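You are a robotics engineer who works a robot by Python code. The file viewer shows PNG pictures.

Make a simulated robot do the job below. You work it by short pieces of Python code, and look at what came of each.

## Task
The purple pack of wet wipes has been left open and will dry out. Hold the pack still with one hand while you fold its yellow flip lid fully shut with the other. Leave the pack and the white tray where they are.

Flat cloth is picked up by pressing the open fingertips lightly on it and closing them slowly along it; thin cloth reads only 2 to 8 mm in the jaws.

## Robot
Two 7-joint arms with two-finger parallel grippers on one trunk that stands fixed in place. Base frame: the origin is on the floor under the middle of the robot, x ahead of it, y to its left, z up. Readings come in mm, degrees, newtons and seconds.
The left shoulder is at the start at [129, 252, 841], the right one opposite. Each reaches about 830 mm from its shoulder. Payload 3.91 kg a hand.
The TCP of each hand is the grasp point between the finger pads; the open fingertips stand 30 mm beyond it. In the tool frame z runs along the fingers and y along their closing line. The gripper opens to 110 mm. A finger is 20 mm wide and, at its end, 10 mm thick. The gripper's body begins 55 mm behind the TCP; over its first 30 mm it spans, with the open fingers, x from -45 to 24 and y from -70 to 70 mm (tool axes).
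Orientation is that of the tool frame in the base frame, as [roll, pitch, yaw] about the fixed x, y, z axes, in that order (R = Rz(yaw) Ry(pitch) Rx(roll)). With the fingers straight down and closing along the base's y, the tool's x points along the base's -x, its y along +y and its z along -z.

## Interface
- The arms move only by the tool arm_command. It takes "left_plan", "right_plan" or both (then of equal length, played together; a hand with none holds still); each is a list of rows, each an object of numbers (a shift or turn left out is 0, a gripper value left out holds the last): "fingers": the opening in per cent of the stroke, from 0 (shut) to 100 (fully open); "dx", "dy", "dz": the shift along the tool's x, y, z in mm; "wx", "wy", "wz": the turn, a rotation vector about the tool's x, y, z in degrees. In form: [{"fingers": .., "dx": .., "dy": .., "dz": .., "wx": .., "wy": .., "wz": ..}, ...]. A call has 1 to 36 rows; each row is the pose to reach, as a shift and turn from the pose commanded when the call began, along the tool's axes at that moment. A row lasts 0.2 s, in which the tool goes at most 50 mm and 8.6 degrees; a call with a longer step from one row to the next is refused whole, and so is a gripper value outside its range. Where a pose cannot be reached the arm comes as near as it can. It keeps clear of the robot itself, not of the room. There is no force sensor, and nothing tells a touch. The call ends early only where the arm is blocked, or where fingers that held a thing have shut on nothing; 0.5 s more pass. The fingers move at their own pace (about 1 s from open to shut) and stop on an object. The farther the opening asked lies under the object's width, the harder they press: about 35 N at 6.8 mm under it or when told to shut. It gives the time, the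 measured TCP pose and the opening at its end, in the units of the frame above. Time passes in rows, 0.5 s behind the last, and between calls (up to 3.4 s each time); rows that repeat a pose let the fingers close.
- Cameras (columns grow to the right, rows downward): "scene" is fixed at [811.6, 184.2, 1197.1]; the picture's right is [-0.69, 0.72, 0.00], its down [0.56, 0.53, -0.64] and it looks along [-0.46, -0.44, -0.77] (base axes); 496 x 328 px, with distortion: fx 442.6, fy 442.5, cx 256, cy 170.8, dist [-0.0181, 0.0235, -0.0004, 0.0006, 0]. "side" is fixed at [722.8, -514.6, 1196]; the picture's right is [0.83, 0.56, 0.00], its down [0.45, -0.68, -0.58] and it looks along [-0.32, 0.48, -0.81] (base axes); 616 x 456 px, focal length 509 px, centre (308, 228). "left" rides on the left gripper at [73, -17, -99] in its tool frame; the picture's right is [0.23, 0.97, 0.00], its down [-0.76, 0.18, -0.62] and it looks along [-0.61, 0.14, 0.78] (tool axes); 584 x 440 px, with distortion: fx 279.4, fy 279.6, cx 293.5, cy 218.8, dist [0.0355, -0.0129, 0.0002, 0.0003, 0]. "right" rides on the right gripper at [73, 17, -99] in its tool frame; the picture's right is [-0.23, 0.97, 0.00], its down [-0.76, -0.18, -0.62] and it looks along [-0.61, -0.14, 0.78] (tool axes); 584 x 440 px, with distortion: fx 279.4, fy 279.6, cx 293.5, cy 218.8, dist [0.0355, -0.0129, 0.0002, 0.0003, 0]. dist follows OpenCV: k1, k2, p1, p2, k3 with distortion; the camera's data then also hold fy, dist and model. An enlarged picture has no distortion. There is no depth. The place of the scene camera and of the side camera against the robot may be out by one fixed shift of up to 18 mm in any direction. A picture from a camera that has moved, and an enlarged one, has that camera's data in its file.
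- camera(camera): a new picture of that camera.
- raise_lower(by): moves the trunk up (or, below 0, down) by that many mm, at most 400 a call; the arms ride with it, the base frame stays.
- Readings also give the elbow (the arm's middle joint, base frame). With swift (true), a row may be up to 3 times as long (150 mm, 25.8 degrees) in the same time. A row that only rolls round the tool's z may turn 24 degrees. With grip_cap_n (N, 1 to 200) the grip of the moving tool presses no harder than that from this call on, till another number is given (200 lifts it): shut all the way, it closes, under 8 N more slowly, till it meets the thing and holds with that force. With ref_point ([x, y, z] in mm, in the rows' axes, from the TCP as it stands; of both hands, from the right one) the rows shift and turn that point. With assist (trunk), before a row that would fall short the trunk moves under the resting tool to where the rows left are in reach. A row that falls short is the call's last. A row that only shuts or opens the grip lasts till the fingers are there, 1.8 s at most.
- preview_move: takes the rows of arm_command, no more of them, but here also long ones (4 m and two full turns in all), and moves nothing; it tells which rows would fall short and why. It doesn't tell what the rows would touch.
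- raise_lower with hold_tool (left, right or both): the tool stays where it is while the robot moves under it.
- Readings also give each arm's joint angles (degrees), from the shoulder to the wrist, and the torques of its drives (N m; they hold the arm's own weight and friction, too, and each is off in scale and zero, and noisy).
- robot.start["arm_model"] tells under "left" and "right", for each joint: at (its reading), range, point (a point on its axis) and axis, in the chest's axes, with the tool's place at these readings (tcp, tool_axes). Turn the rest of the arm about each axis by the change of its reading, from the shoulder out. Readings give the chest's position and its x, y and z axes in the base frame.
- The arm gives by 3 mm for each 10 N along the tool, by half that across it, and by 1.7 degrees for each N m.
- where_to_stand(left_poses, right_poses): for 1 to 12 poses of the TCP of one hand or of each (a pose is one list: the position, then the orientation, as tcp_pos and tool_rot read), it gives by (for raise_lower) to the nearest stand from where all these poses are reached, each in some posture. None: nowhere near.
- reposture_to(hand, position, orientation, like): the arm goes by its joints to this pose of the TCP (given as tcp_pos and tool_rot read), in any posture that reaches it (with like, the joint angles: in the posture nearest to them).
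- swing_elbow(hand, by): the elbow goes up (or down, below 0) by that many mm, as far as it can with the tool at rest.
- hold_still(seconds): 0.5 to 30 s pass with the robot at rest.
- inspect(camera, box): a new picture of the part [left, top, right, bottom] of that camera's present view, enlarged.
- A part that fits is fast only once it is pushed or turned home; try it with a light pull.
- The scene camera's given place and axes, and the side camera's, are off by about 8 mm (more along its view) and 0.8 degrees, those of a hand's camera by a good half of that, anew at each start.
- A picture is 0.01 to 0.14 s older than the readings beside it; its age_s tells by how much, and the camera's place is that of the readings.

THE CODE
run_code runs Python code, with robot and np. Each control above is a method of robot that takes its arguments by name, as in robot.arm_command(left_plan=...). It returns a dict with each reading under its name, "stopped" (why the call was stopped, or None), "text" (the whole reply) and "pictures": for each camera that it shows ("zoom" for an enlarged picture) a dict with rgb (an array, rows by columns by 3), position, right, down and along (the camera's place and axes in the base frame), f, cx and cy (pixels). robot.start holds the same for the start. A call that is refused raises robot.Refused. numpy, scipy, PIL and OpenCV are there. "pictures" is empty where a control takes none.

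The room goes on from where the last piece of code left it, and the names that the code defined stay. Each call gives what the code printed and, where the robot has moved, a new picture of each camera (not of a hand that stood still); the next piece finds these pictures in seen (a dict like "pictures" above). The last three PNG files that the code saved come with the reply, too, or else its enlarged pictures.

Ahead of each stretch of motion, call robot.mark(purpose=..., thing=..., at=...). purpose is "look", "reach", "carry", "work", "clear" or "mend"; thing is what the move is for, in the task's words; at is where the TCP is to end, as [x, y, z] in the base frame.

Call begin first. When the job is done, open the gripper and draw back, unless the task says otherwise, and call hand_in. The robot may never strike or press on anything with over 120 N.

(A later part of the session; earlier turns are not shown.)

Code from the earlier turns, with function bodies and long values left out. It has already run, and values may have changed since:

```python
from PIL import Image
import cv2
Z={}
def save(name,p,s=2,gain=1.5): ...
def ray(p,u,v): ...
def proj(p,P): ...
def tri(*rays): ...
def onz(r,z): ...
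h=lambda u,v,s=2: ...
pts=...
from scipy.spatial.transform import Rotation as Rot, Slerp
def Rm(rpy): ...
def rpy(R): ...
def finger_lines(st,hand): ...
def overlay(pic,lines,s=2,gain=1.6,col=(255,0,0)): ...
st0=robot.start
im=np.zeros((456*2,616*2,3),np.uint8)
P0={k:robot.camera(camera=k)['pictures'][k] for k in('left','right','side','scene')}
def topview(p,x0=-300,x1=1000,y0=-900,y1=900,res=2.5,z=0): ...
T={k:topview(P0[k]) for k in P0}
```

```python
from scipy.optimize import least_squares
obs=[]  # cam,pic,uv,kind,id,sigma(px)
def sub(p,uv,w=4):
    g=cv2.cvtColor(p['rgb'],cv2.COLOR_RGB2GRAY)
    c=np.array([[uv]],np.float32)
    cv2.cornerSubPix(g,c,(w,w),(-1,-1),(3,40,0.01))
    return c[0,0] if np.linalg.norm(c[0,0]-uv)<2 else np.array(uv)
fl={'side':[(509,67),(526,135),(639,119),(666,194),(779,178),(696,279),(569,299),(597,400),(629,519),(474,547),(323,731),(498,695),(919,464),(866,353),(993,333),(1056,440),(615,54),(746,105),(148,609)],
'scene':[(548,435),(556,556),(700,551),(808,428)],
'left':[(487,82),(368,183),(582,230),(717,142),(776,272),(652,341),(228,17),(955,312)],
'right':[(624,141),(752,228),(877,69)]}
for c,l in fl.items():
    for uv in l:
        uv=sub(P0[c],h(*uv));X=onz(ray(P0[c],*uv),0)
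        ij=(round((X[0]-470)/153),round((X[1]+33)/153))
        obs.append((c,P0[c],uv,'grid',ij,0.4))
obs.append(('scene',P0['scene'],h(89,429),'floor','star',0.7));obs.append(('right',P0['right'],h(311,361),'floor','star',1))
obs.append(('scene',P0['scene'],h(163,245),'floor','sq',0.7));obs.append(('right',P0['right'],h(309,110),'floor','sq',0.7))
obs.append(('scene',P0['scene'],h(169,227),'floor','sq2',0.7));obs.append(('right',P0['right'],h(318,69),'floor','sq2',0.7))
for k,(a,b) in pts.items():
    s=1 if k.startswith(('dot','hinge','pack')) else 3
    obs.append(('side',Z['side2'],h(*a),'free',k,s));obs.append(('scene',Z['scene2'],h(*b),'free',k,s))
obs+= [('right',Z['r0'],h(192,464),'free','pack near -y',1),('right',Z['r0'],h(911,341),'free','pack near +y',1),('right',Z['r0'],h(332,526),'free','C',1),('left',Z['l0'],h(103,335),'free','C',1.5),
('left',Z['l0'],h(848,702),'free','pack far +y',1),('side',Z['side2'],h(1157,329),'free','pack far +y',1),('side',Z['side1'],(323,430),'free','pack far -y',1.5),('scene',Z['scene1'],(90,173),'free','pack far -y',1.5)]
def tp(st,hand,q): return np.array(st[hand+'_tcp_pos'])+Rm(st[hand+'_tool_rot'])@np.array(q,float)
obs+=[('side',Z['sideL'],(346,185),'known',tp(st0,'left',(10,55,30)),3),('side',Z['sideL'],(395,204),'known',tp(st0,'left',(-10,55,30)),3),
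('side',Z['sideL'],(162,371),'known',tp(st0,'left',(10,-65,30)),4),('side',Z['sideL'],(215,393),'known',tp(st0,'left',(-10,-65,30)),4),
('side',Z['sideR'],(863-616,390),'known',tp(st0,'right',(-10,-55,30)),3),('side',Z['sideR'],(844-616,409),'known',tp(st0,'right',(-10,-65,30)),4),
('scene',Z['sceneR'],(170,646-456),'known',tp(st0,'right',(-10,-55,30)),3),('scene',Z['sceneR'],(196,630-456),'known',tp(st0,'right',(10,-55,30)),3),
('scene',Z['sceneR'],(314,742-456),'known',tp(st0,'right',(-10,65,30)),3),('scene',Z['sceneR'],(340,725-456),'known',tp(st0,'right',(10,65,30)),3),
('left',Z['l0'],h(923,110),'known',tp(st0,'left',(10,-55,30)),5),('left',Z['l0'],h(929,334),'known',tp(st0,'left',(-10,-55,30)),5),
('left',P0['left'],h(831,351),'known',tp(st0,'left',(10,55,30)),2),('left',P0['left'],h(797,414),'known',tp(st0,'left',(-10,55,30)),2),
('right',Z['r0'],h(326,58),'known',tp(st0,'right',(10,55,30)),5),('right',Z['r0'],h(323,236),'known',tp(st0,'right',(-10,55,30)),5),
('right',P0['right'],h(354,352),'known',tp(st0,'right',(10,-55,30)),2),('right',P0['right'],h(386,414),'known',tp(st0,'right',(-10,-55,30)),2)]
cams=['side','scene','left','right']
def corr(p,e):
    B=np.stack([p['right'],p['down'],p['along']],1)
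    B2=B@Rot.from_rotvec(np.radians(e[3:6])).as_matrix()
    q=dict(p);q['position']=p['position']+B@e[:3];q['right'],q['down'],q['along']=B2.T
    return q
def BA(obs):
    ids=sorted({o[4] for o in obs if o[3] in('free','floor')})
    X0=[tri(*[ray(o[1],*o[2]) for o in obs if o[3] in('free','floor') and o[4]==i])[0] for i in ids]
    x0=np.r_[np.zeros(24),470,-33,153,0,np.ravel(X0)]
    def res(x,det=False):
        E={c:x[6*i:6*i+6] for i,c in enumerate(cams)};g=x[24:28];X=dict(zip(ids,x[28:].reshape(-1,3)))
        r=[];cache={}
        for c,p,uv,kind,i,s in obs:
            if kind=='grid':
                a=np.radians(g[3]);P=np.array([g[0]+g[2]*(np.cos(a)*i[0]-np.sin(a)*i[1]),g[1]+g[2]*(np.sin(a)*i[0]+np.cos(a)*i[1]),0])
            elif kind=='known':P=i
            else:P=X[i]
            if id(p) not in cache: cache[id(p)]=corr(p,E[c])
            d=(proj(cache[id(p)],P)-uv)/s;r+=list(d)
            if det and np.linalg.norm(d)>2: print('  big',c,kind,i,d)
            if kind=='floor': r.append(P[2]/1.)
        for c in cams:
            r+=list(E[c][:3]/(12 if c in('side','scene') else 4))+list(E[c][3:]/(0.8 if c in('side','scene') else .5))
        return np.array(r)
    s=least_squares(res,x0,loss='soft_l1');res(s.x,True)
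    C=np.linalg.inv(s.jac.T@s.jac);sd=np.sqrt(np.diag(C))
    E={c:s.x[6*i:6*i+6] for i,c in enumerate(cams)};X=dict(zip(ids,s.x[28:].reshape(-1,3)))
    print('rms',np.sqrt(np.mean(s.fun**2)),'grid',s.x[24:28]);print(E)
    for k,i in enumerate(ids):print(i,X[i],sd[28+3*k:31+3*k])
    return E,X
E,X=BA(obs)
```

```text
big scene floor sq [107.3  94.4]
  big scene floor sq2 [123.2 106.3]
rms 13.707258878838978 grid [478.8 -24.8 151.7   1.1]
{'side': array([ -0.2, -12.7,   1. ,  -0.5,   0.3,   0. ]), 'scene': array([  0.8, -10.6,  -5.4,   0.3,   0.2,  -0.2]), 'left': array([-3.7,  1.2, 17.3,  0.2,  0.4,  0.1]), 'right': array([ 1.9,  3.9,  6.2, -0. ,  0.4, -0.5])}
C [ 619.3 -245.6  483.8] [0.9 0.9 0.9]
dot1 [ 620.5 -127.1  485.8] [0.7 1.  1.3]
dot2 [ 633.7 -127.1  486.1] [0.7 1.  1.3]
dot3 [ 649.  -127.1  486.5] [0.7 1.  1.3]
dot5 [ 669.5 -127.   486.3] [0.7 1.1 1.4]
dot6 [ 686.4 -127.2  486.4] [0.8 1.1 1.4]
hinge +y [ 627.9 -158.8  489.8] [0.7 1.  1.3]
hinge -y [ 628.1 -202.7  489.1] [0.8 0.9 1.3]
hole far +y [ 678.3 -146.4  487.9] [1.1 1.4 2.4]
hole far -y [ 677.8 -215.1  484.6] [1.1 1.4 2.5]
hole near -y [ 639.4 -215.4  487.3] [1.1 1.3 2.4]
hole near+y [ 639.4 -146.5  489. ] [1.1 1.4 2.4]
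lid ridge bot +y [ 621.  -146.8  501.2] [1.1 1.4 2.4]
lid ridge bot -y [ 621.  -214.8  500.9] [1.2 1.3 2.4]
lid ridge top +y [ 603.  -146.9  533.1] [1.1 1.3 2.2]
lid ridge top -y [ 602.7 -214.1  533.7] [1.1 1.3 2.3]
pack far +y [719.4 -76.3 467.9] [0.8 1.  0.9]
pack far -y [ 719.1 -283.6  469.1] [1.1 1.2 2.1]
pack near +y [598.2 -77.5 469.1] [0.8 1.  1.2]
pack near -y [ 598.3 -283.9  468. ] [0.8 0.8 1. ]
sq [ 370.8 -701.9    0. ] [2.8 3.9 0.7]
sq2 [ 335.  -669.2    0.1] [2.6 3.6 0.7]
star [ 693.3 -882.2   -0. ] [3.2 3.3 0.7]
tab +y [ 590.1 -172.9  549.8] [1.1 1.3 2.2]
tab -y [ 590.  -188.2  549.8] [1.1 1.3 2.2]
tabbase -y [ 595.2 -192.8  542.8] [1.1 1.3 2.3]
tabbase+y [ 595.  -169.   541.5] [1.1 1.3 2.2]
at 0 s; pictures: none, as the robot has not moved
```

```python
obs=[o for o in obs if not(o[3]=='floor' and o[4] in('sq','sq2'))]
E,X=BA(obs)
cs,cc=corr(Z['side1'],E['side']),corr(Z['scene1'],E['scene'])
print('tray corner',tri(ray(cs,58,345),ray(cc,215,20)))
cmd={k:(np.array(st0[k+'_tcp_pos'],float),Rm(st0[k+'_tool_rot'])) for k in('left','right')}
def rows(hand,poses):
    p0,R0=cmd[hand];out=[]
    for p,R,f in poses:
        d=R0.T@(p-p0);w=Rot.from_matrix(R0.T@R).as_rotvec(degrees=True)
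        r=dict(dx=float(d[0]),dy=float(d[1]),dz=float(d[2]),wx=float(w[0]),wy=float(w[1]),wz=float(w[2]))
        if f is not None:r['fingers']=float(f)
        out.append(r)
    return out
ease=lambda t:t*t*(3-2*t)
def path(hand,p1,R1,n,f0=None,f1=None,via=None):
    p0,R0=cmd[hand];sl=Slerp([0,1],Rot.from_matrix([R0,R1]));out=[]
    for i in range(1,n+1):
        s=ease(i/n)
        p=p0+(p1-p0)*s if via is None else (1-s)**2*p0+2*s*(1-s)*np.array(via)+s*s*p1
        out.append((p,sl(s).as_matrix(),None if f1 is None else (f0 if i<4 else f1)))
    return out
def go(L=None,Rr=None,**kw):
    a={}
    if L:a['left_plan']=rows('left',L)
    if Rr:a['right_plan']=rows('right',Rr)
    r=robot.arm_command(**a,**kw)
    if L:cmd['left']=L[-1][:2]
    if Rr:cmd['right']=Rr[-1][:2]
    print(r['text']);return r
t=np.radians(38);s_,c_=np.sin(t),np.cos(t)
RL=np.stack([[0,c_,-s_],[1,0,0],[0,-s_,-c_]],1)
RR=np.diag([-1.,1,-1])
edgeL=np.array([10,0,30.])
contactL=np.array([659,-108,485.])
pL=contactL-RL@edgeL
pLh=pL+[0,8,40]
pRh=np.array([555,-186,575.])
Lp=path('left',pLh,RL,20,100,40,via=[620,-20,680]);Rp=path('right',pRh,RR,20,100,0,via=[500,-230,640])
print(pL,rpy(RL))
print(robot.preview_move(left_plan=rows('left',Lp+[(pL-[0,0,4],RL,40)]*3),right_plan=rows('right',Rp+[(np.array([620,-186,570.]),RR,0),(np.array([660,-186,555.]),RR,0),(np.array([680,-186,515.]),RR,0)]))['text'])
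```

```text
rms 0.42823964988991275 grid [479.2 -25.  151.7   1.1]
{'side': array([  0.4, -12.6,   0.4,  -0.5,   0.3,  -0. ]), 'scene': array([ 2.9, -8.7, -7.2,  0.4,  0.1, -0.2]), 'left': array([-3.7,  1.2, 17.3,  0.2,  0.4,  0.1]), 'right': array([ 1.9,  3.6,  6.5, -0. ,  0.4, -0.4])}
C [ 619.7 -245.6  483.6] [0.9 0.9 0.9]
dot1 [ 620.9 -126.8  485.2] [0.7 1.  1.3]
dot2 [ 634.1 -126.7  485.5] [0.7 1.  1.3]
dot3 [ 649.4 -126.7  485.9] [0.7 1.  1.3]
dot5 [ 670.  -126.6  485.7] [0.7 1.  1.3]
dot6 [ 686.9 -126.8  485.8] [0.7 1.1 1.3]
hinge +y [ 628.3 -158.5  489.3] [0.7 0.9 1.3]
hinge -y [ 628.5 -202.5  488.7] [0.8 0.9 1.3]
hole far +y [ 678.7 -146.1  487.4] [1.1 1.4 2.4]
hole far -y [ 678.3 -214.9  484.2] [1.1 1.3 2.4]
hole near -y [ 639.9 -215.3  487. ] [1.1 1.3 2.4]
hole near+y [ 639.8 -146.2  488.4] [1.1 1.4 2.4]
lid ridge bot +y [ 621.4 -146.5  500.7] [1.1 1.4 2.3]
lid ridge bot -y [ 621.4 -214.7  500.6] [1.2 1.3 2.4]
lid ridge top +y [ 603.3 -146.6  532.5] [1.1 1.3 2.2]
lid ridge top -y [ 603.1 -213.9  533.3] [1.1 1.3 2.3]
pack far +y [719.8 -76.1 467.8] [0.8 0.9 0.9]
pack far -y [ 719.7 -283.5  469.1] [1.1 1.2 2. ]
pack near +y [598.5 -77.1 468.6] [0.7 1.  1.1]
pack near -y [ 598.8 -283.9  467.7] [0.8 0.8 1. ]
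star [ 694.5 -884.2   -0. ] [3.2 3.4 0.7]
tab +y [ 590.4 -172.6  549.3] [1.1 1.3 2.2]
tab -y [ 590.3 -188.   549.3] [1.1 1.3 2.2]
tabbase -y [ 595.5 -192.6  542.3] [1.1 1.3 2.2]
tabbase+y [ 595.3 -168.7  540.9] [1.1 1.3 2.2]
tray corner (array([ 569.9, -326. ,  472.9]), [3.6, 3.6])
[659.  -97.4 514.8] [180.  38.  90.]
every row is in reach
at 0 s; pictures: scene, side
```

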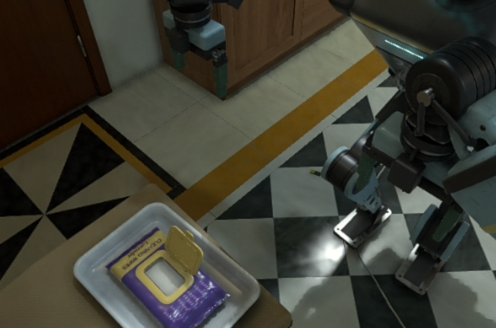

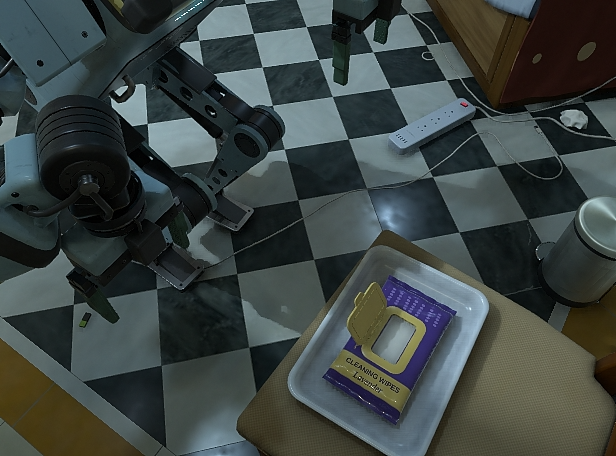

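```python
pLh=pL+[0,0,25]
pRh=np.array([558,-184,563.])
Lp=path('left',pLh,RL,20,40,40,via=[650,-80,660]);Rp=path('right',pRh,RR,20,0,0,via=[490,-215,590])
robot.mark(purpose='reach',thing='purple pack of wet wipes',at=[float(v) for v in pLh])
st1=go(Lp,Rp)
```

```text
clock: 4.4
left_tcp_pos: [657.5, -96.1, 539.0]
left_tool_rot: [-179.8, 38.0, 90.4]
left_grip_width: 43.7
left_joint angles: [109.9, 2.1, -72.2, 54.4, 88.4, -61.0, -48.4]
left_joint torques: [29.91, -1.78, 4.65, 4.27, -0.07, 0.64, 0.29]
left_elbow: [435.5, 237.2, 711.5]
right_tcp_pos: [555.4, -183.6, 561.9]
right_tool_rot: [-179.8, 0.0, -179.9]
right_grip_width: 0.1
right_joint angles: [103.8, 37.1, -65.2, 104.0, 67.7, -100.3, 59.5]
right_joint torques: [18.8, 2.75, 8.24, 2.28, -0.05, -0.04, 0.03]
right_elbow: [377.8, -432.1, 709.3]
left joints allow a turn about the tool's z of: [120.0, -220.0]
right joints allow a turn about the tool's z of: [120.0, -230.0]
trunk travel left (down, up): [-110.0, 405.0]
chest position: [115.4, -0.2, 854.6]
chest axes: [[0.7155, 0.0001, -0.6986], [0.0, 1.0, 0.0001], [0.6986, 0.0, 0.7155]]
at 4 s; pictures: scene, right, left, side
```

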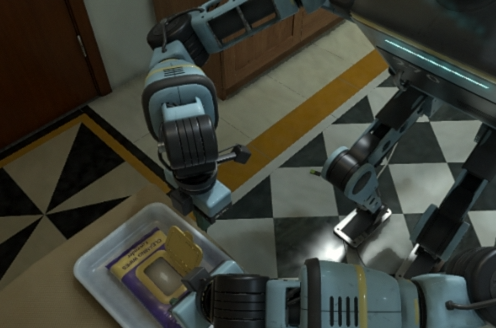

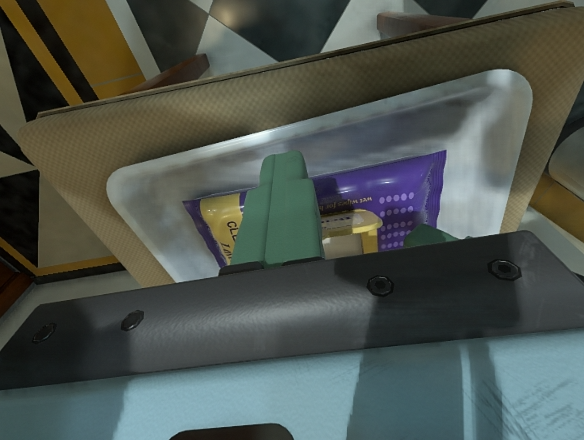

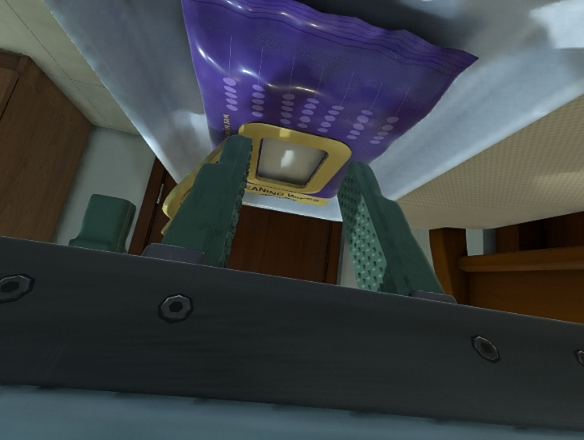

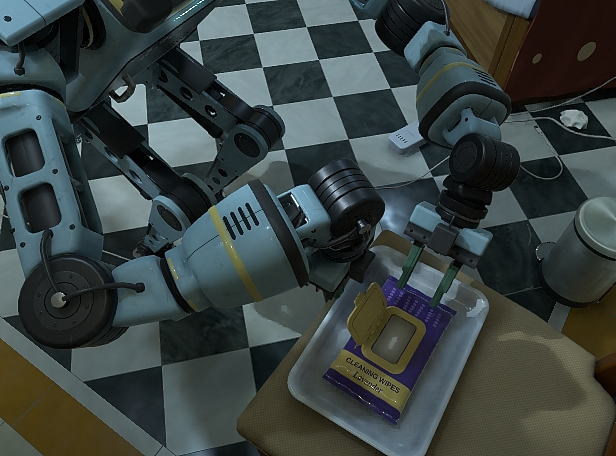

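```python
r=robot.inspect(camera='left',box=[170,0,490,240]);Z['l1']=r['pictures']['zoom'];print(r['text'],r.keys())
Z['r1']=robot.inspect(camera='right',box=[170,110,460,290])['pictures']['zoom']
Z['s1']=robot.inspect(camera='side',box=[345,250,465,350])['pictures']['zoom']
print(Z['l1']['position'],seen['left']['position'],st1['pictures'].keys())
L=finger_lines(st1,'left')+finger_lines(st1,'right')
for k in X:
    if k.startswith(('dot','pack','hinge')): L+=[(X[k]-[1,0,0],X[k]+[1,0,0]),(X[k]-[0,1,0],X[k]+[0,1,0])]
for n,k,c in(('a','l1','left'),('b','r1','right'),('c','s1','side')):
    Image.fromarray(overlay(corr(Z[k],E[c]),L)).save(n+'.png')
```

```text
1.85 times; it has an f, cx and cy of its own dict_keys(['stopped', 'text', '1.85 times; it has an f, cx and cy of its own', 'pictures'])
[640.9  23.2 573.5] [640.9  23.2 573.5] dict_keys([])
at 4 s; pictures: a.png, b.png, c.png
```

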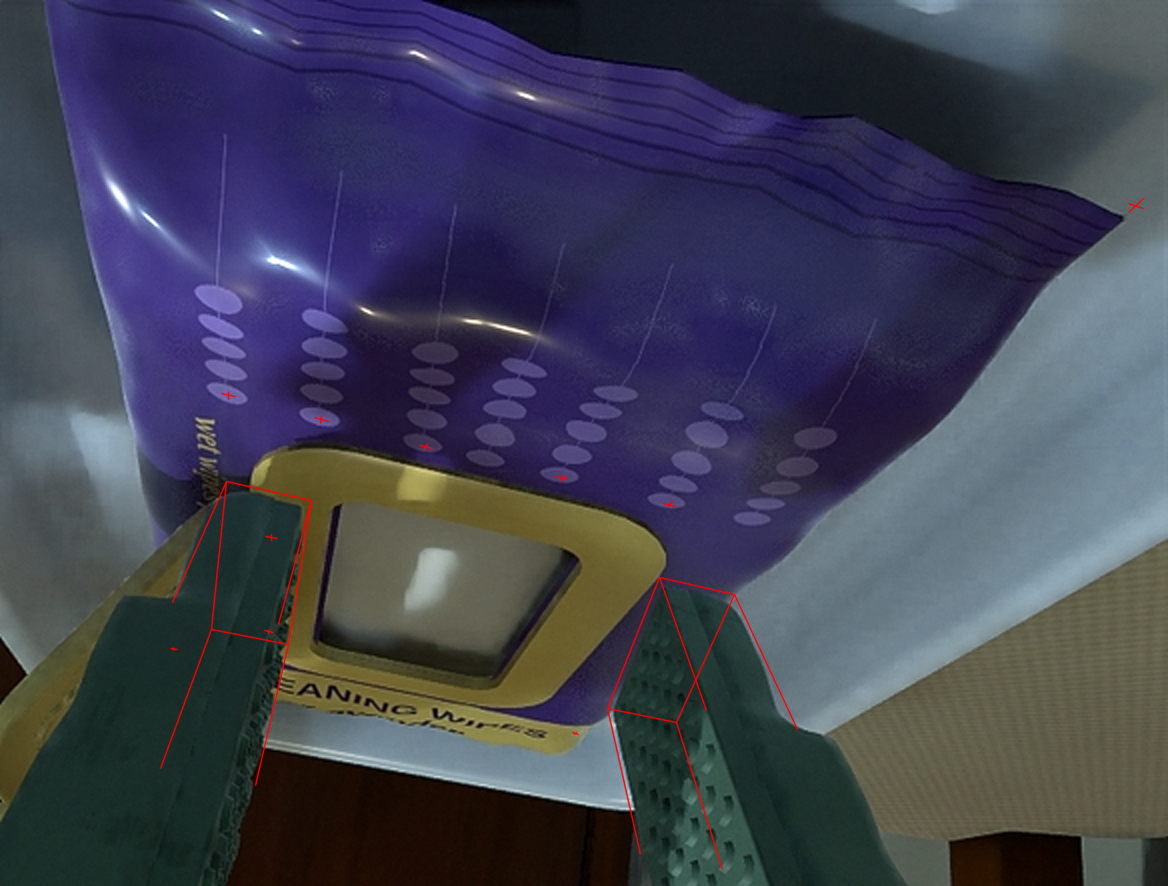

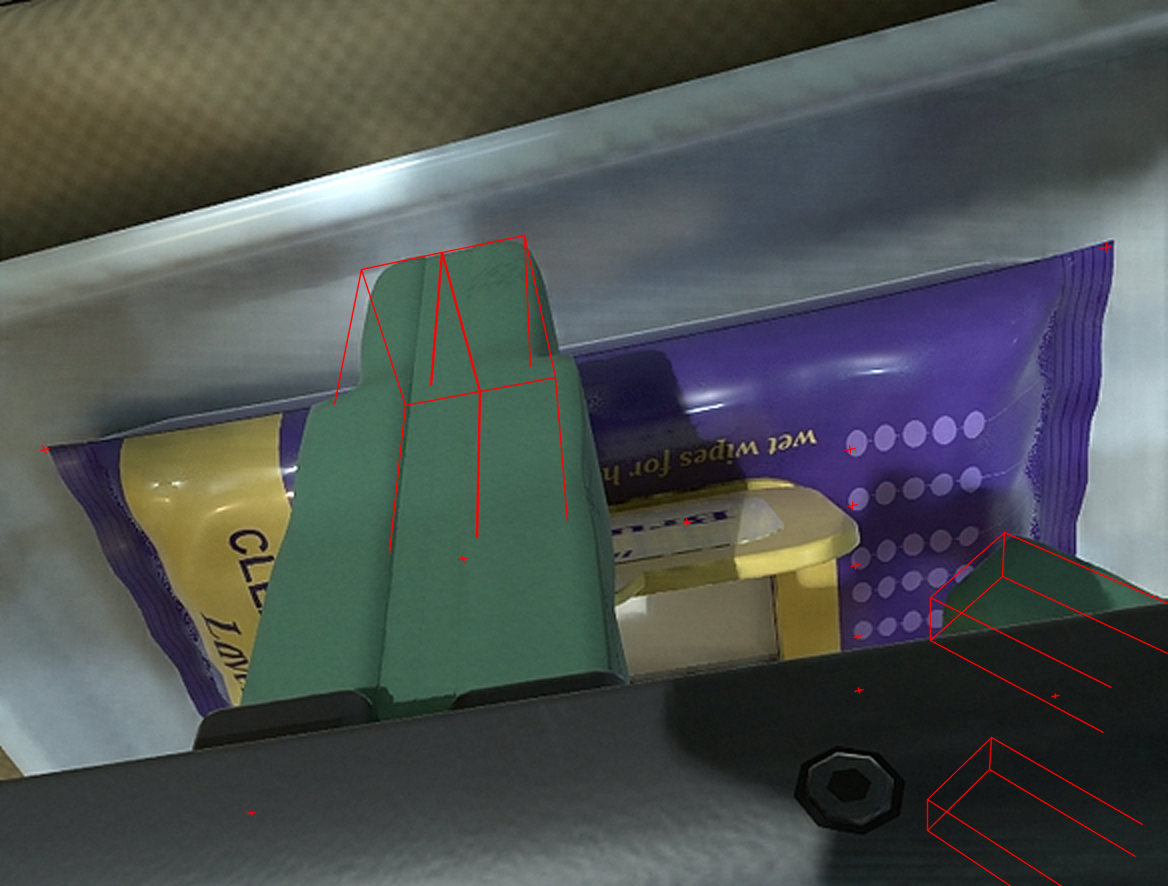

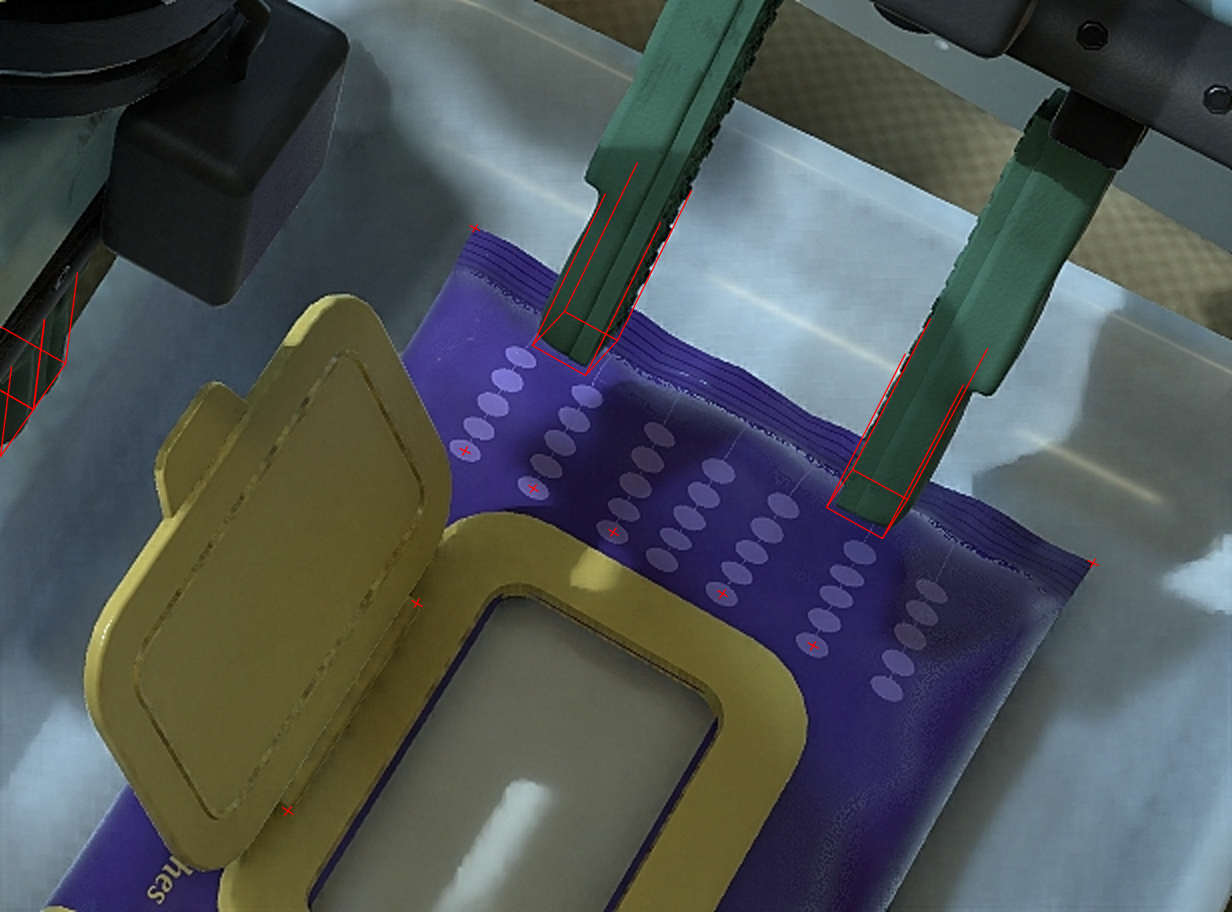

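```python
new={'dot1':((227,393),(856,443),None),'dot2':((319,416),(859,499),None),'dot3':((423,442),(862,557),None),'dot5':((559,473),(863,629),None),'dot6':((666,500),None,None),
'e1':((218,300),(974,424),(520,357)),'e2':((325,321),(971,478),(587,396)),'e3':((435,353),(968,536),(659,433)),'e5':((615,394),None,(783,505)),'e6':((722,411),None,(860,552)),'e7':((815,437),None,(932,590)),
'm2':((322,372),(914,488),(559,443)),'m6':((691,463),None,(837,597))}
for k,(a,b,c) in new.items():
    if a:obs.append(('left',Z['l1'],h(*a),'free',k,1))
    if b:obs.append(('right',Z['r1'],h(*b),'free',k,1))
    if c:obs.append(('side',Z['s1'],h(*c),'free',k,1))
obs+=[('left',Z['l1'],h(1124,216),'free','pack far +y',1),('right',Z['r1'],h(1113,240),'free','pack near +y',1),('right',Z['r1'],h(48,445),'free','pack near -y',1)]
E,X=BA(obs)
cs=corr(Z['side2'],E['side'])
for n,uv in{'frame +y':(760,348),'frame far':(815,660),'frame -y':(500,770)}.items():print(n,onz(ray(cs,*h(*uv)),488.5))
```

```text
big left known [432.9 143.  714.6] [-2.1  0.5]
rms 0.4309548669894261 grid [478.2 -24.4 151.8   1.2]
{'side': array([  1.5, -12.5,   0.8,  -0.5,   0.2,  -0.1]), 'scene': array([ 4.6, -8.2, -8.1,  0.5,  0. , -0.3]), 'left': array([-3.8,  1. , 15.9,  0.2,  0.5,  0. ]), 'right': array([ 0.9,  4.5,  6.7,  0. ,  0.6, -0.5])}
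C [ 619.5 -245.4  483.9] [0.7 0.7 0.8]
dot1 [ 620.5 -125.9  484.8] [0.4 0.5 0.5]
dot2 [ 633.7 -125.8  485. ] [0.5 0.5 0.5]
dot3 [ 648.9 -125.6  485.2] [0.5 0.5 0.5]
dot5 [ 669.5 -125.6  484.9] [0.5 0.5 0.5]
dot6 [ 686.5 -125.8  485.1] [0.5 0.6 0.6]
e1 [ 620.  -105.2  486.1] [0.4 0.5 0.5]
e2 [ 633.1 -105.   485.3] [0.5 0.5 0.5]
e3 [ 647.  -105.   485.9] [0.5 0.5 0.5]
e5 [ 670.8 -105.   485.2] [0.5 0.5 0.6]
e6 [ 685.5 -104.9  483.8] [0.5 0.5 0.6]
e7 [ 698.8 -104.8  484.2] [0.5 0.6 0.6]
hinge +y [ 628.  -157.6  488.8] [0.5 0.6 0.9]
hinge -y [ 628.3 -201.6  488.3] [0.6 0.6 1. ]
hole far +y [ 678.4 -145.1  486.8] [1.  1.2 2.2]
hole far -y [ 678.1 -214.   483.7] [1.  1.1 2.3]
hole near -y [ 639.6 -214.4  486.6] [1.  1.1 2.3]
hole near+y [ 639.4 -145.3  487.9] [1.  1.1 2.2]
lid ridge bot +y [ 621.  -145.6  500.2] [1.  1.1 2.2]
lid ridge bot -y [ 621.2 -213.9  500.2] [1.  1.1 2.3]
lid ridge top +y [ 602.9 -145.7  532. ] [1.  1.1 2. ]
lid ridge top -y [ 602.8 -213.1  532.9] [1.  1.1 2.1]
m2 [ 633.4 -115.6  485. ] [0.5 0.5 0.5]
m6 [ 686.  -115.4  485.1] [0.5 0.6 0.6]
pack far +y [719.3 -75.7 468.4] [0.6 0.6 0.6]
pack far -y [ 719.7 -282.5  468.6] [0.8 0.9 1.8]
pack near +y [598.1 -76.3 468.2] [0.5 0.5 0.7]
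pack near -y [ 598.8 -283.3  467.7] [0.5 0.5 0.7]
star [ 695.7 -882.9   -0. ] [2.7 3.2 0.7]
tab +y [ 590.1 -171.9  548.9] [1.  1.1 2. ]
tab -y [ 590.1 -187.2  548.9] [1.  1.1 2.1]
tabbase -y [ 595.3 -191.8  541.9] [1.  1.1 2.1]
tabbase+y [ 595.  -167.9  540.5] [1.  1.1 2.1]
frame +y [ 659.6 -132.   488.5]
frame far [ 695.5 -180.6  488.5]
frame -y [ 658.9 -229.2  488.5]
at 4 s; pictures: none, as the robot has not moved
```

```python
pLc=pL-[0,0,4]
robot.mark(purpose='work',thing='purple pack of wet wipes (hold it still)',at=[float(v) for v in pLc])
st2=go(path('left',pLc,RL,7))
Z['l2']=robot.inspect(camera='left',box=[150,40,470,280])['pictures']['zoom']
Z['s2']=robot.inspect(camera='side',box=[345,250,465,350])['pictures']['zoom']
def marks(st):
    L=finger_lines(st,'left')+finger_lines(st,'right')
    for k in X:
        if k.startswith(('dot','pack','hinge')): L+=[(X[k]-[1,0,0],X[k]+[1,0,0]),(X[k]-[0,1,0],X[k]+[0,1,0])]
    return L
for n,k,c in(('a','l2','left'),('c','s2','side')):
    Image.fromarray(overlay(corr(Z[k],E[c]),marks(st2))).save(n+'.png')
print(pLc,tp(st2,'left',edgeL))
```

```text
clock: 6.0
left_tcp_pos: [659.1, -97.2, 516.4]
left_tool_rot: [180.0, 38.3, 90.4]
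left_grip_width: 43.6
left_joint angles: [108.8, 1.0, -73.7, 50.9, 89.8, -58.6, -51.7]
left_joint torques: [24.37, -2.0, 3.19, 1.7, -0.58, 0.49, 0.22]
left_elbow: [435.2, 230.3, 703.4]
right_tcp_pos: [556.5, -182.9, 563.4]
right_tool_rot: [-179.8, 0.1, -180.0]
right_grip_width: 0.1
right_joint angles: [103.9, 37.0, -65.2, 103.9, 67.7, -100.4, 59.5]
right_joint torques: [19.08, 2.1, 8.19, 2.14, -0.02, -0.03, 0.03]
right_elbow: [380.1, -428.8, 708.2]
left joints allow a turn about the tool's z of: [120.0, -220.0]
trunk travel left (down, up): [-110.0, 405.0]
chest position: [114.9, 0.2, 854.5]
chest axes: [[0.7156, -0.0001, -0.6986], [0.0, 1.0, -0.0002], [0.6986, 0.0001, 0.7156]]
[659.  -97.4 510.8] [ 659.2 -107.9  486.7]
at 6 s; pictures: scene, left, side, a.png, c.png
```

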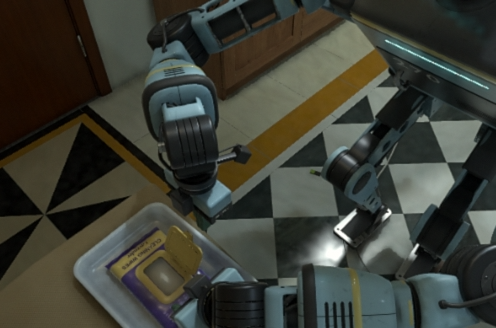

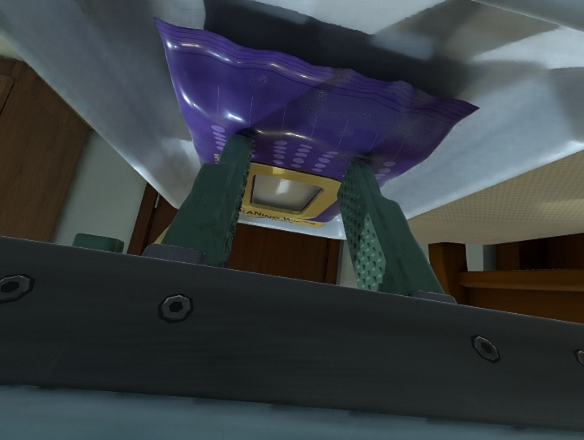

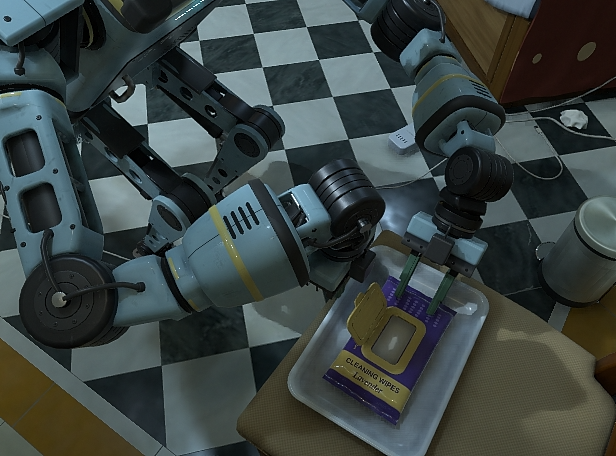

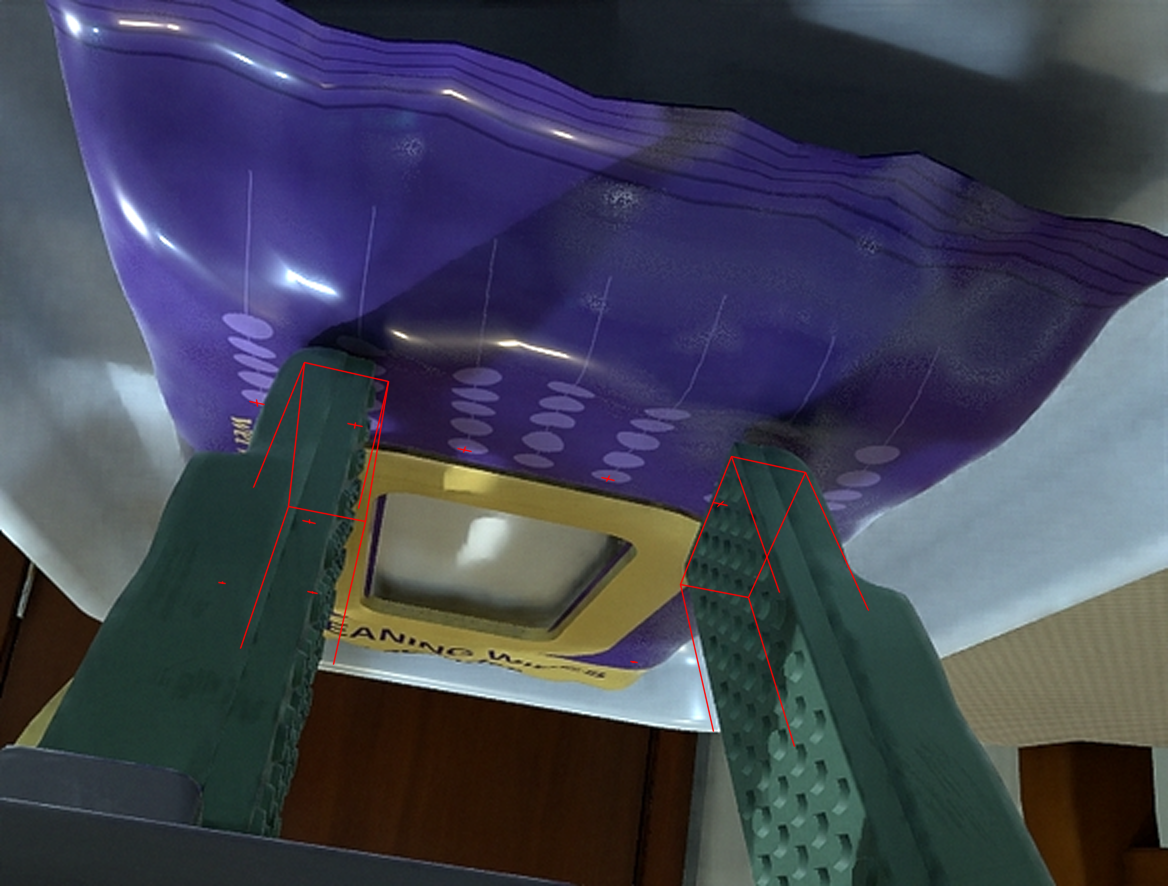

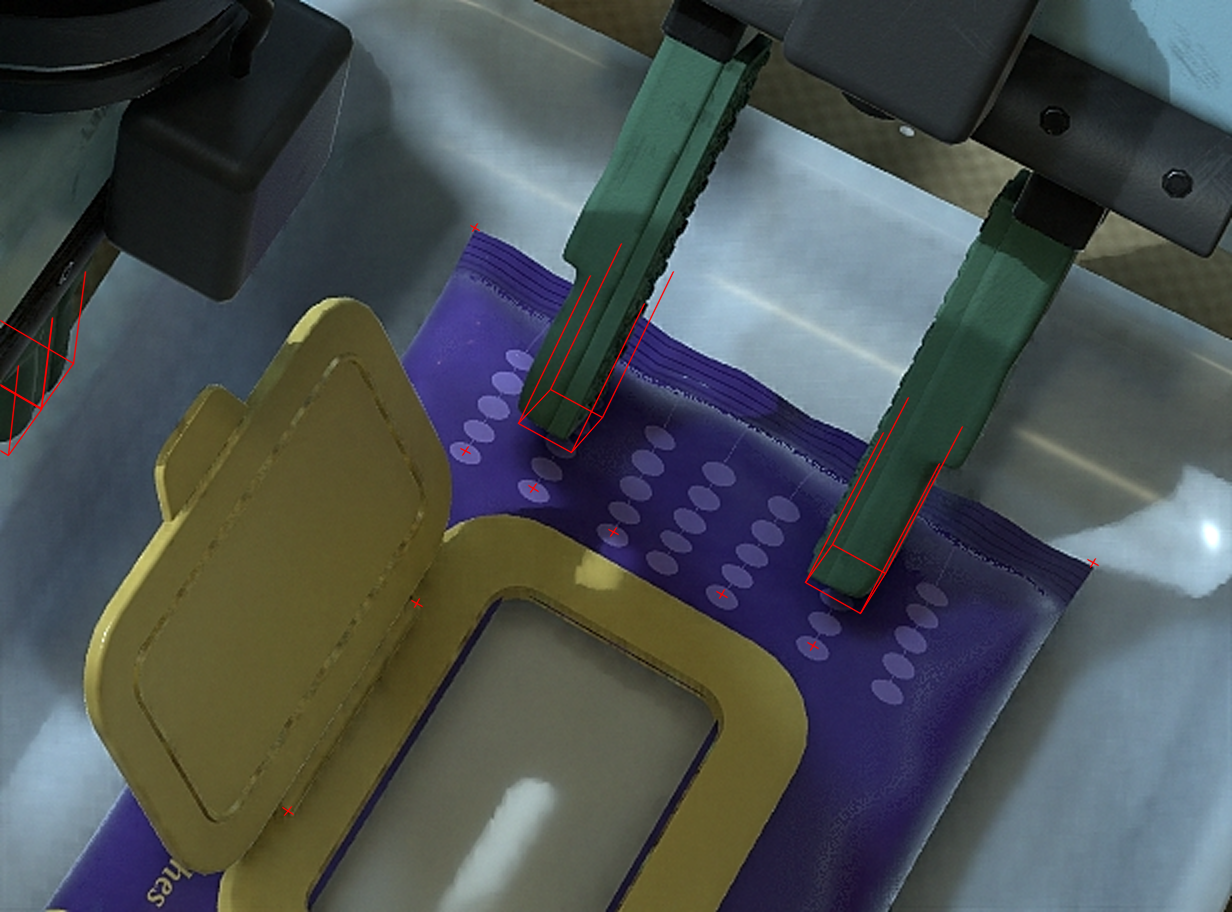

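```python
from scipy.interpolate import CubicSpline
H=np.array([628,489.])
way=[(568,533),(595,534),(622,538)]
for a,r_ in((75,51),(60,52),(45,54),(30,56),(15,57.5),(0,58)):
    a=np.radians(a);way.append(tuple(H+r_*np.array([np.cos(a),np.sin(a)])+3*np.array([-np.sin(a),np.cos(a)])))
way.append((686,488))
way=np.array(way);sl=np.r_[0,np.cumsum(np.linalg.norm(np.diff(way,axis=0),axis=1))];sp=CubicSpline(sl,way)
n=22;Rp=[]
for i in range(1,n+1):
    u=i/n;s=1-(1-u)**3*(1+3*u)*0.5-(1-ease(u))*0.5
    x,z=sp(s*sl[-1]);Rp.append((np.array([x-10,-184,z+30]),RR,0))
print(np.array([p[0] for p in Rp]))
pv=robot.preview_move(right_plan=rows('right',Rp))['text'];print(pv)
if 'every row is in reach' in pv:
    robot.mark(purpose='work',thing='yellow flip lid (fold it shut)',at=[float(v) for v in Rp[-1][0]])
    st3=go(None,Rp)
    Z['l3']=robot.inspect(camera='left',box=[225,140,365,245])['pictures']['zoom']
    Z['r3']=robot.inspect(camera='right',box=[140,50,440,280])['pictures']['zoom']
    save('a.png',Z['l3']);save('b.png',Z['r3'])
```

```text
[[ 559.3 -184.   562.9]
 [ 563.  -184.   562.8]
 [ 568.6 -184.   562.8]
 [ 575.8 -184.   563.1]
 [ 584.1 -184.   563.9]
 [ 593.4 -184.   565.1]
 [ 603.3 -184.   566.6]
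 [ 613.7 -184.   568.3]
 [ 624.3 -184.   569.2]
 [ 634.6 -184.   567.8]
 [ 644.3 -184.   564.4]
 [ 653.  -184.   560. ]
 [ 660.3 -184.   554.4]
 [ 666.1 -184.   548.2]
 [ 670.3 -184.   541.9]
 [ 673.1 -184.   535.9]
 [ 674.8 -184.   530.5]
 [ 675.6 -184.   525.9]
 [ 676.  -184.   522.4]
 [ 676.  -184.   519.9]
 [ 676.  -184.   518.5]
 [ 676.  -184.   518. ]]
every row is in reach
clock: 10.6
left_tcp_pos: [659.3, -97.3, 516.3]
left_tool_rot: [179.9, 38.4, 90.3]
left_grip_width: 43.6
left_joint angles: [108.8, 0.9, -73.6, 50.7, 89.9, -58.6, -52.0]
left_joint torques: [24.48, -1.91, 2.34, 2.9, -0.4, 0.02, 0.17]
left_elbow: [434.1, 228.4, 705.5]
right_tcp_pos: [674.9, -183.1, 521.2]
right_tool_rot: [-179.7, 0.1, -180.0]
right_grip_width: 0.1
right_joint angles: [108.9, 23.1, -67.0, 67.4, 63.8, -91.9, 39.2]
right_joint torques: [20.34, -1.06, 5.47, 1.93, -0.14, 0.66, -0.02]
right_elbow: [418.1, -358.0, 713.4]
right joints allow a turn about the tool's z of: [180.0, -210.0]
trunk travel left (down, up): [-110.0, 405.0]
chest position: [114.6, 0.2, 854.4]
chest axes: [[0.7158, -0.0001, -0.6983], [0.0, 1.0, -0.0001], [0.6983, 0.0001, 0.7158]]
at 11 s; pictures: scene, right, side, a.png, b.png
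```

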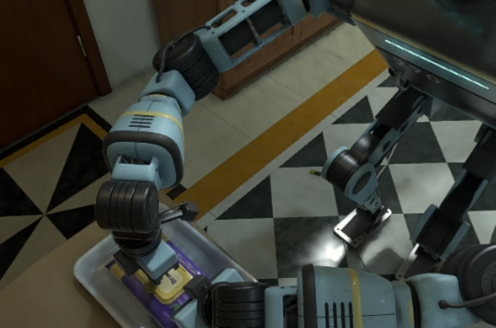

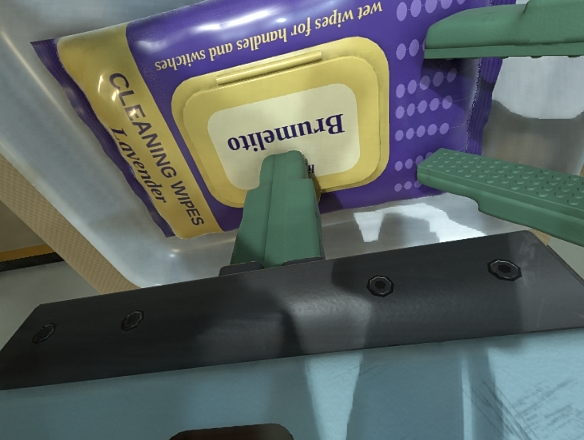

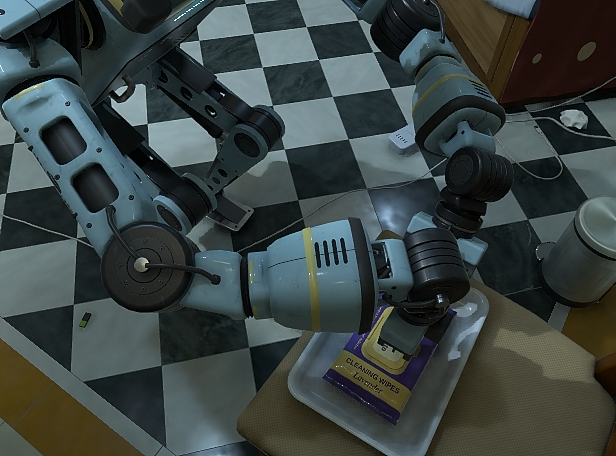

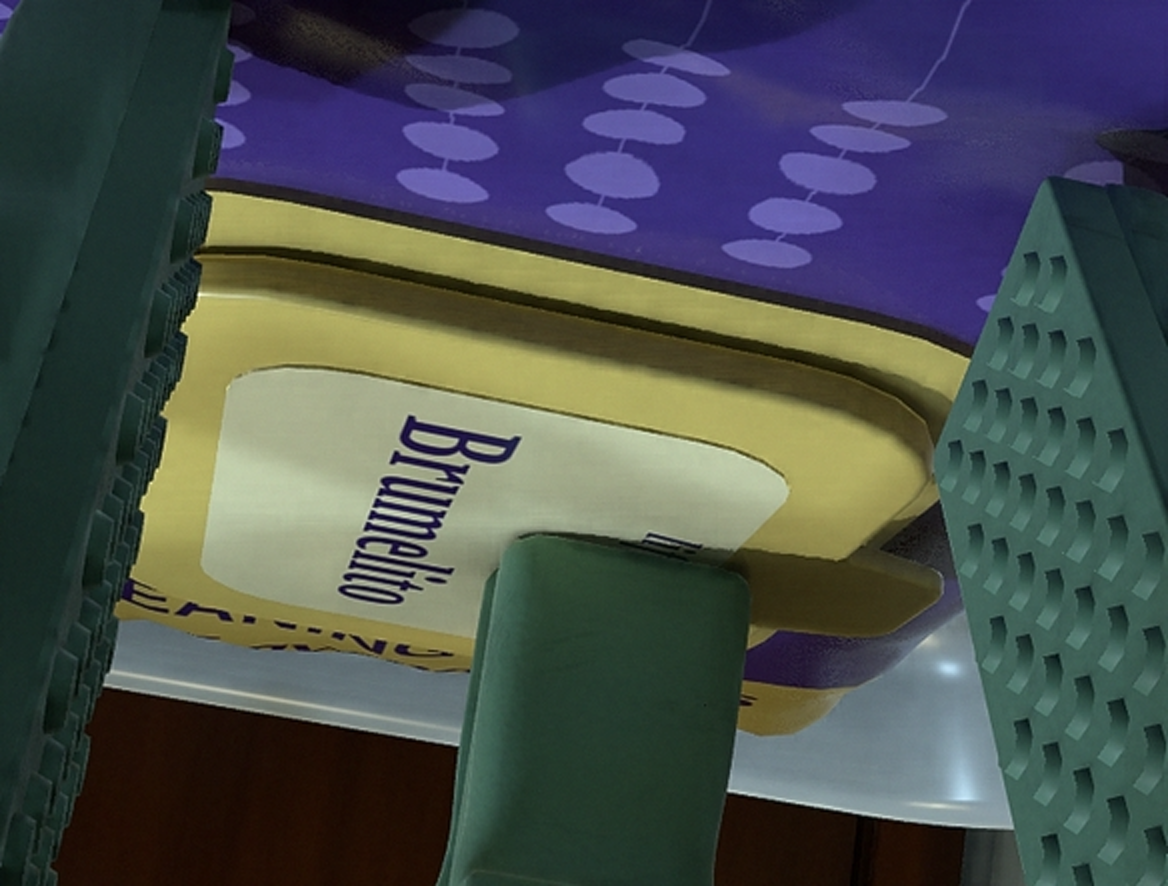

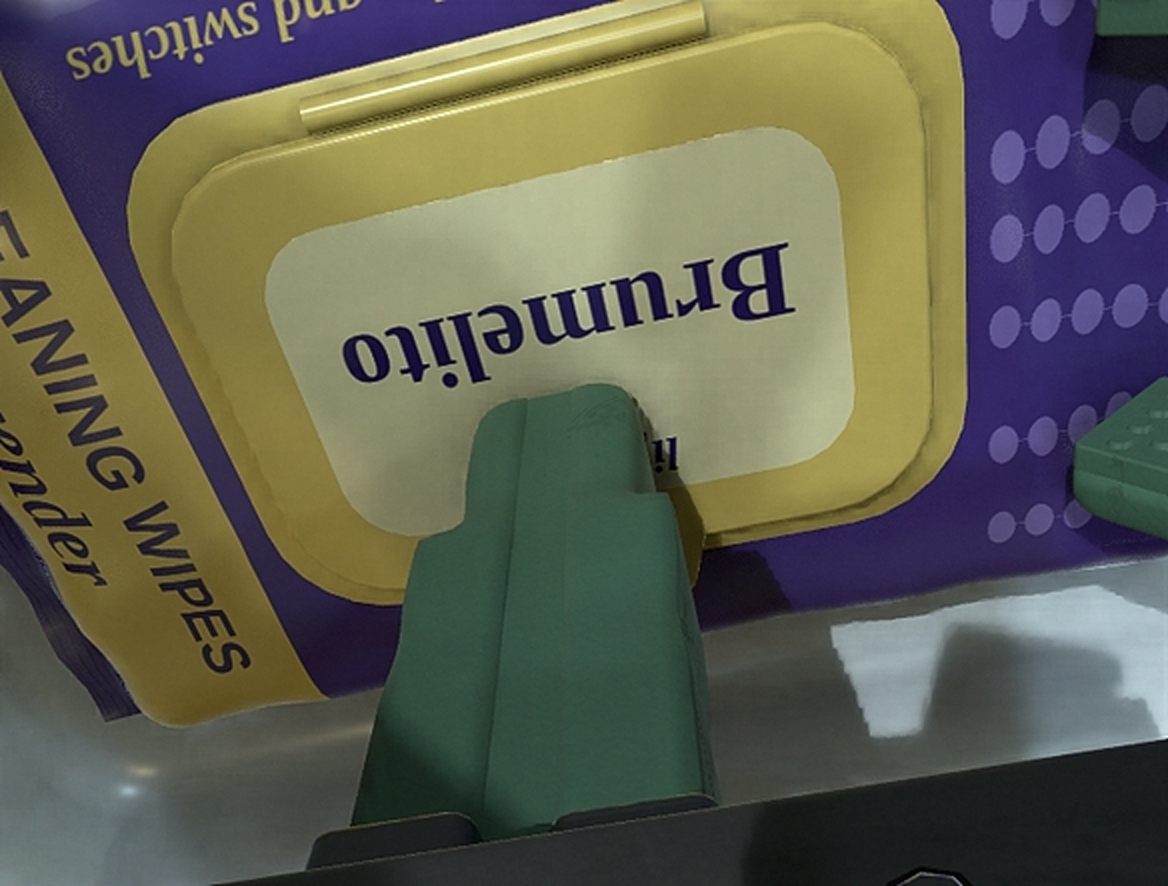

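```python
Z['l3z']=robot.inspect(camera='left',box=[245,150,342,222])['pictures']['zoom']
save('a.png',Z['l3z'],2,1.8)
def seam(pic,y=-135.5):
    p=corr(pic,E['left']);xs=np.arange(632,700,0.06);zs=np.arange(497,481,-0.03)
    Xg,Zg=np.meshgrid(xs,zs);d=np.stack([Xg,np.full_like(Xg,y),Zg],-1)-p['position']
    u=p['cx']+p['f']*(d@p['right'])/(d@p['along']);v=p['cy']+p['f']*(d@p['down'])/(d@p['along'])
    return np.clip(cv2.remap(p['rgb'],u.astype(np.float32),v.astype(np.float32),cv2.INTER_CUBIC)*1.9,0,255).astype(np.uint8)
Image.fromarray(seam(Z['l3z'])).save('b.png')
```

```text
at 11 s; pictures: a.png, b.png
```

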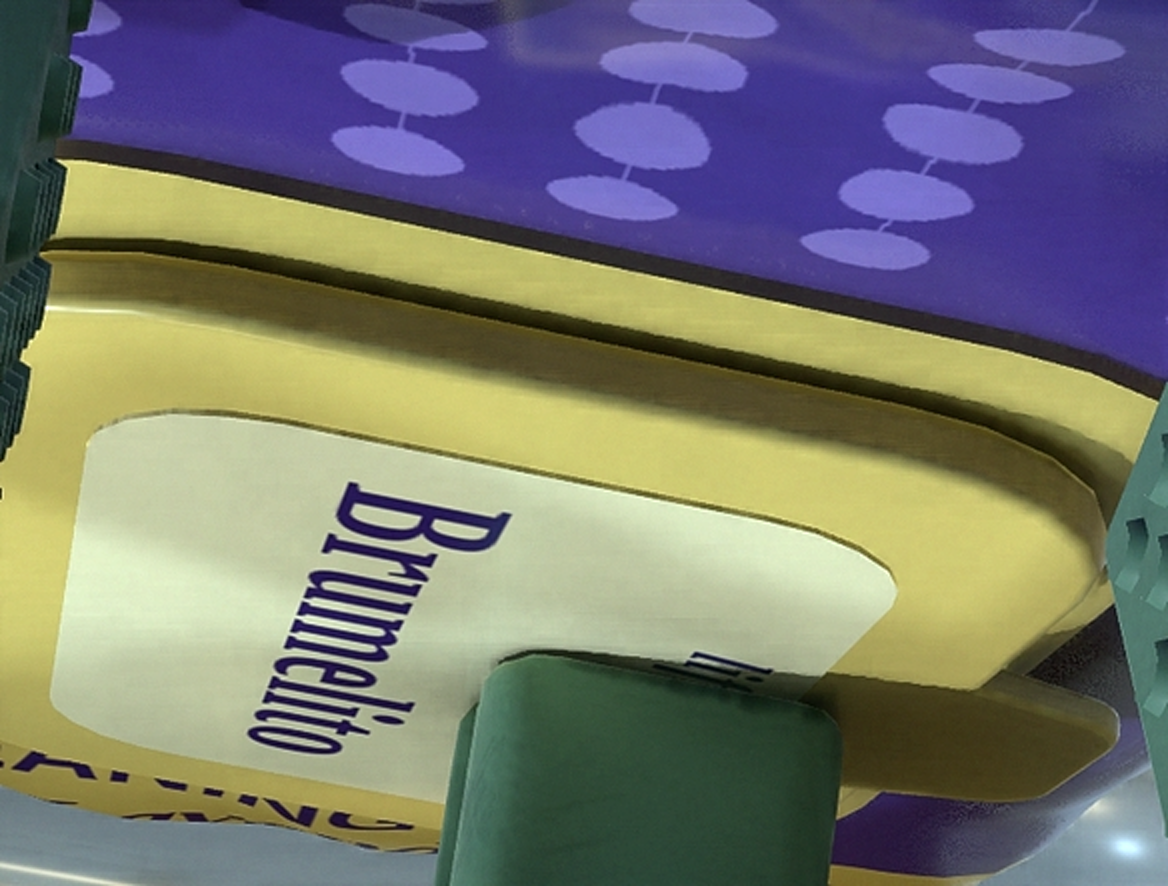

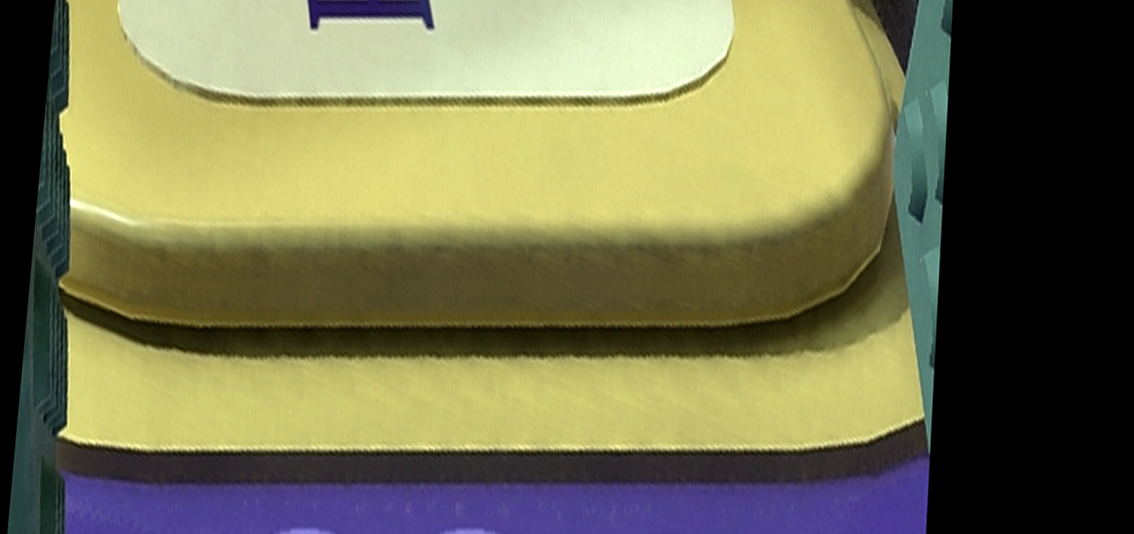

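```python
pR4=np.array([666,-194,568.])
robot.mark(purpose='clear',thing='yellow flip lid',at=[float(v) for v in pR4])
st4=go(None,path('right',pR4,RR,7,via=[676,-184,545]))
Z['l4z']=robot.inspect(camera='left',box=[245,150,342,222])['pictures']['zoom']
save('a.png',Z['l4z'],2,1.8);Image.fromarray(seam(Z['l4z'])).save('b.png')
```

```text
clock: 12.9
left_tcp_pos: [659.4, -97.4, 516.3]
left_tool_rot: [180.0, 38.4, 90.3]
left_grip_width: 43.8
left_joint angles: [108.7, 0.8, -73.6, 50.5, 89.9, -58.5, -52.1]
left_joint torques: [24.86, -1.04, 2.72, 2.84, -0.61, 0.17, 0.41]
left_elbow: [432.8, 228.3, 709.0]
right_tcp_pos: [664.8, -193.7, 567.5]
right_tool_rot: [-179.8, 0.0, -180.0]
right_grip_width: 0.1
right_joint angles: [111.6, 26.8, -66.0, 74.4, 66.8, -96.8, 41.9]
right_joint torques: [24.14, 0.45, 7.62, 2.18, -0.05, -0.04, -0.04]
right_elbow: [420.4, -378.0, 737.2]
right joints allow a turn about the tool's z of: [140.0, -210.0]
trunk travel left (down, up): [-110.0, 405.0]
chest position: [114.4, 0.0, 856.4]
chest axes: [[0.716, -0.0001, -0.6981], [0.0, 1.0, -0.0002], [0.6981, 0.0001, 0.716]]
at 13 s; pictures: scene, right, side, a.png, b.png
```

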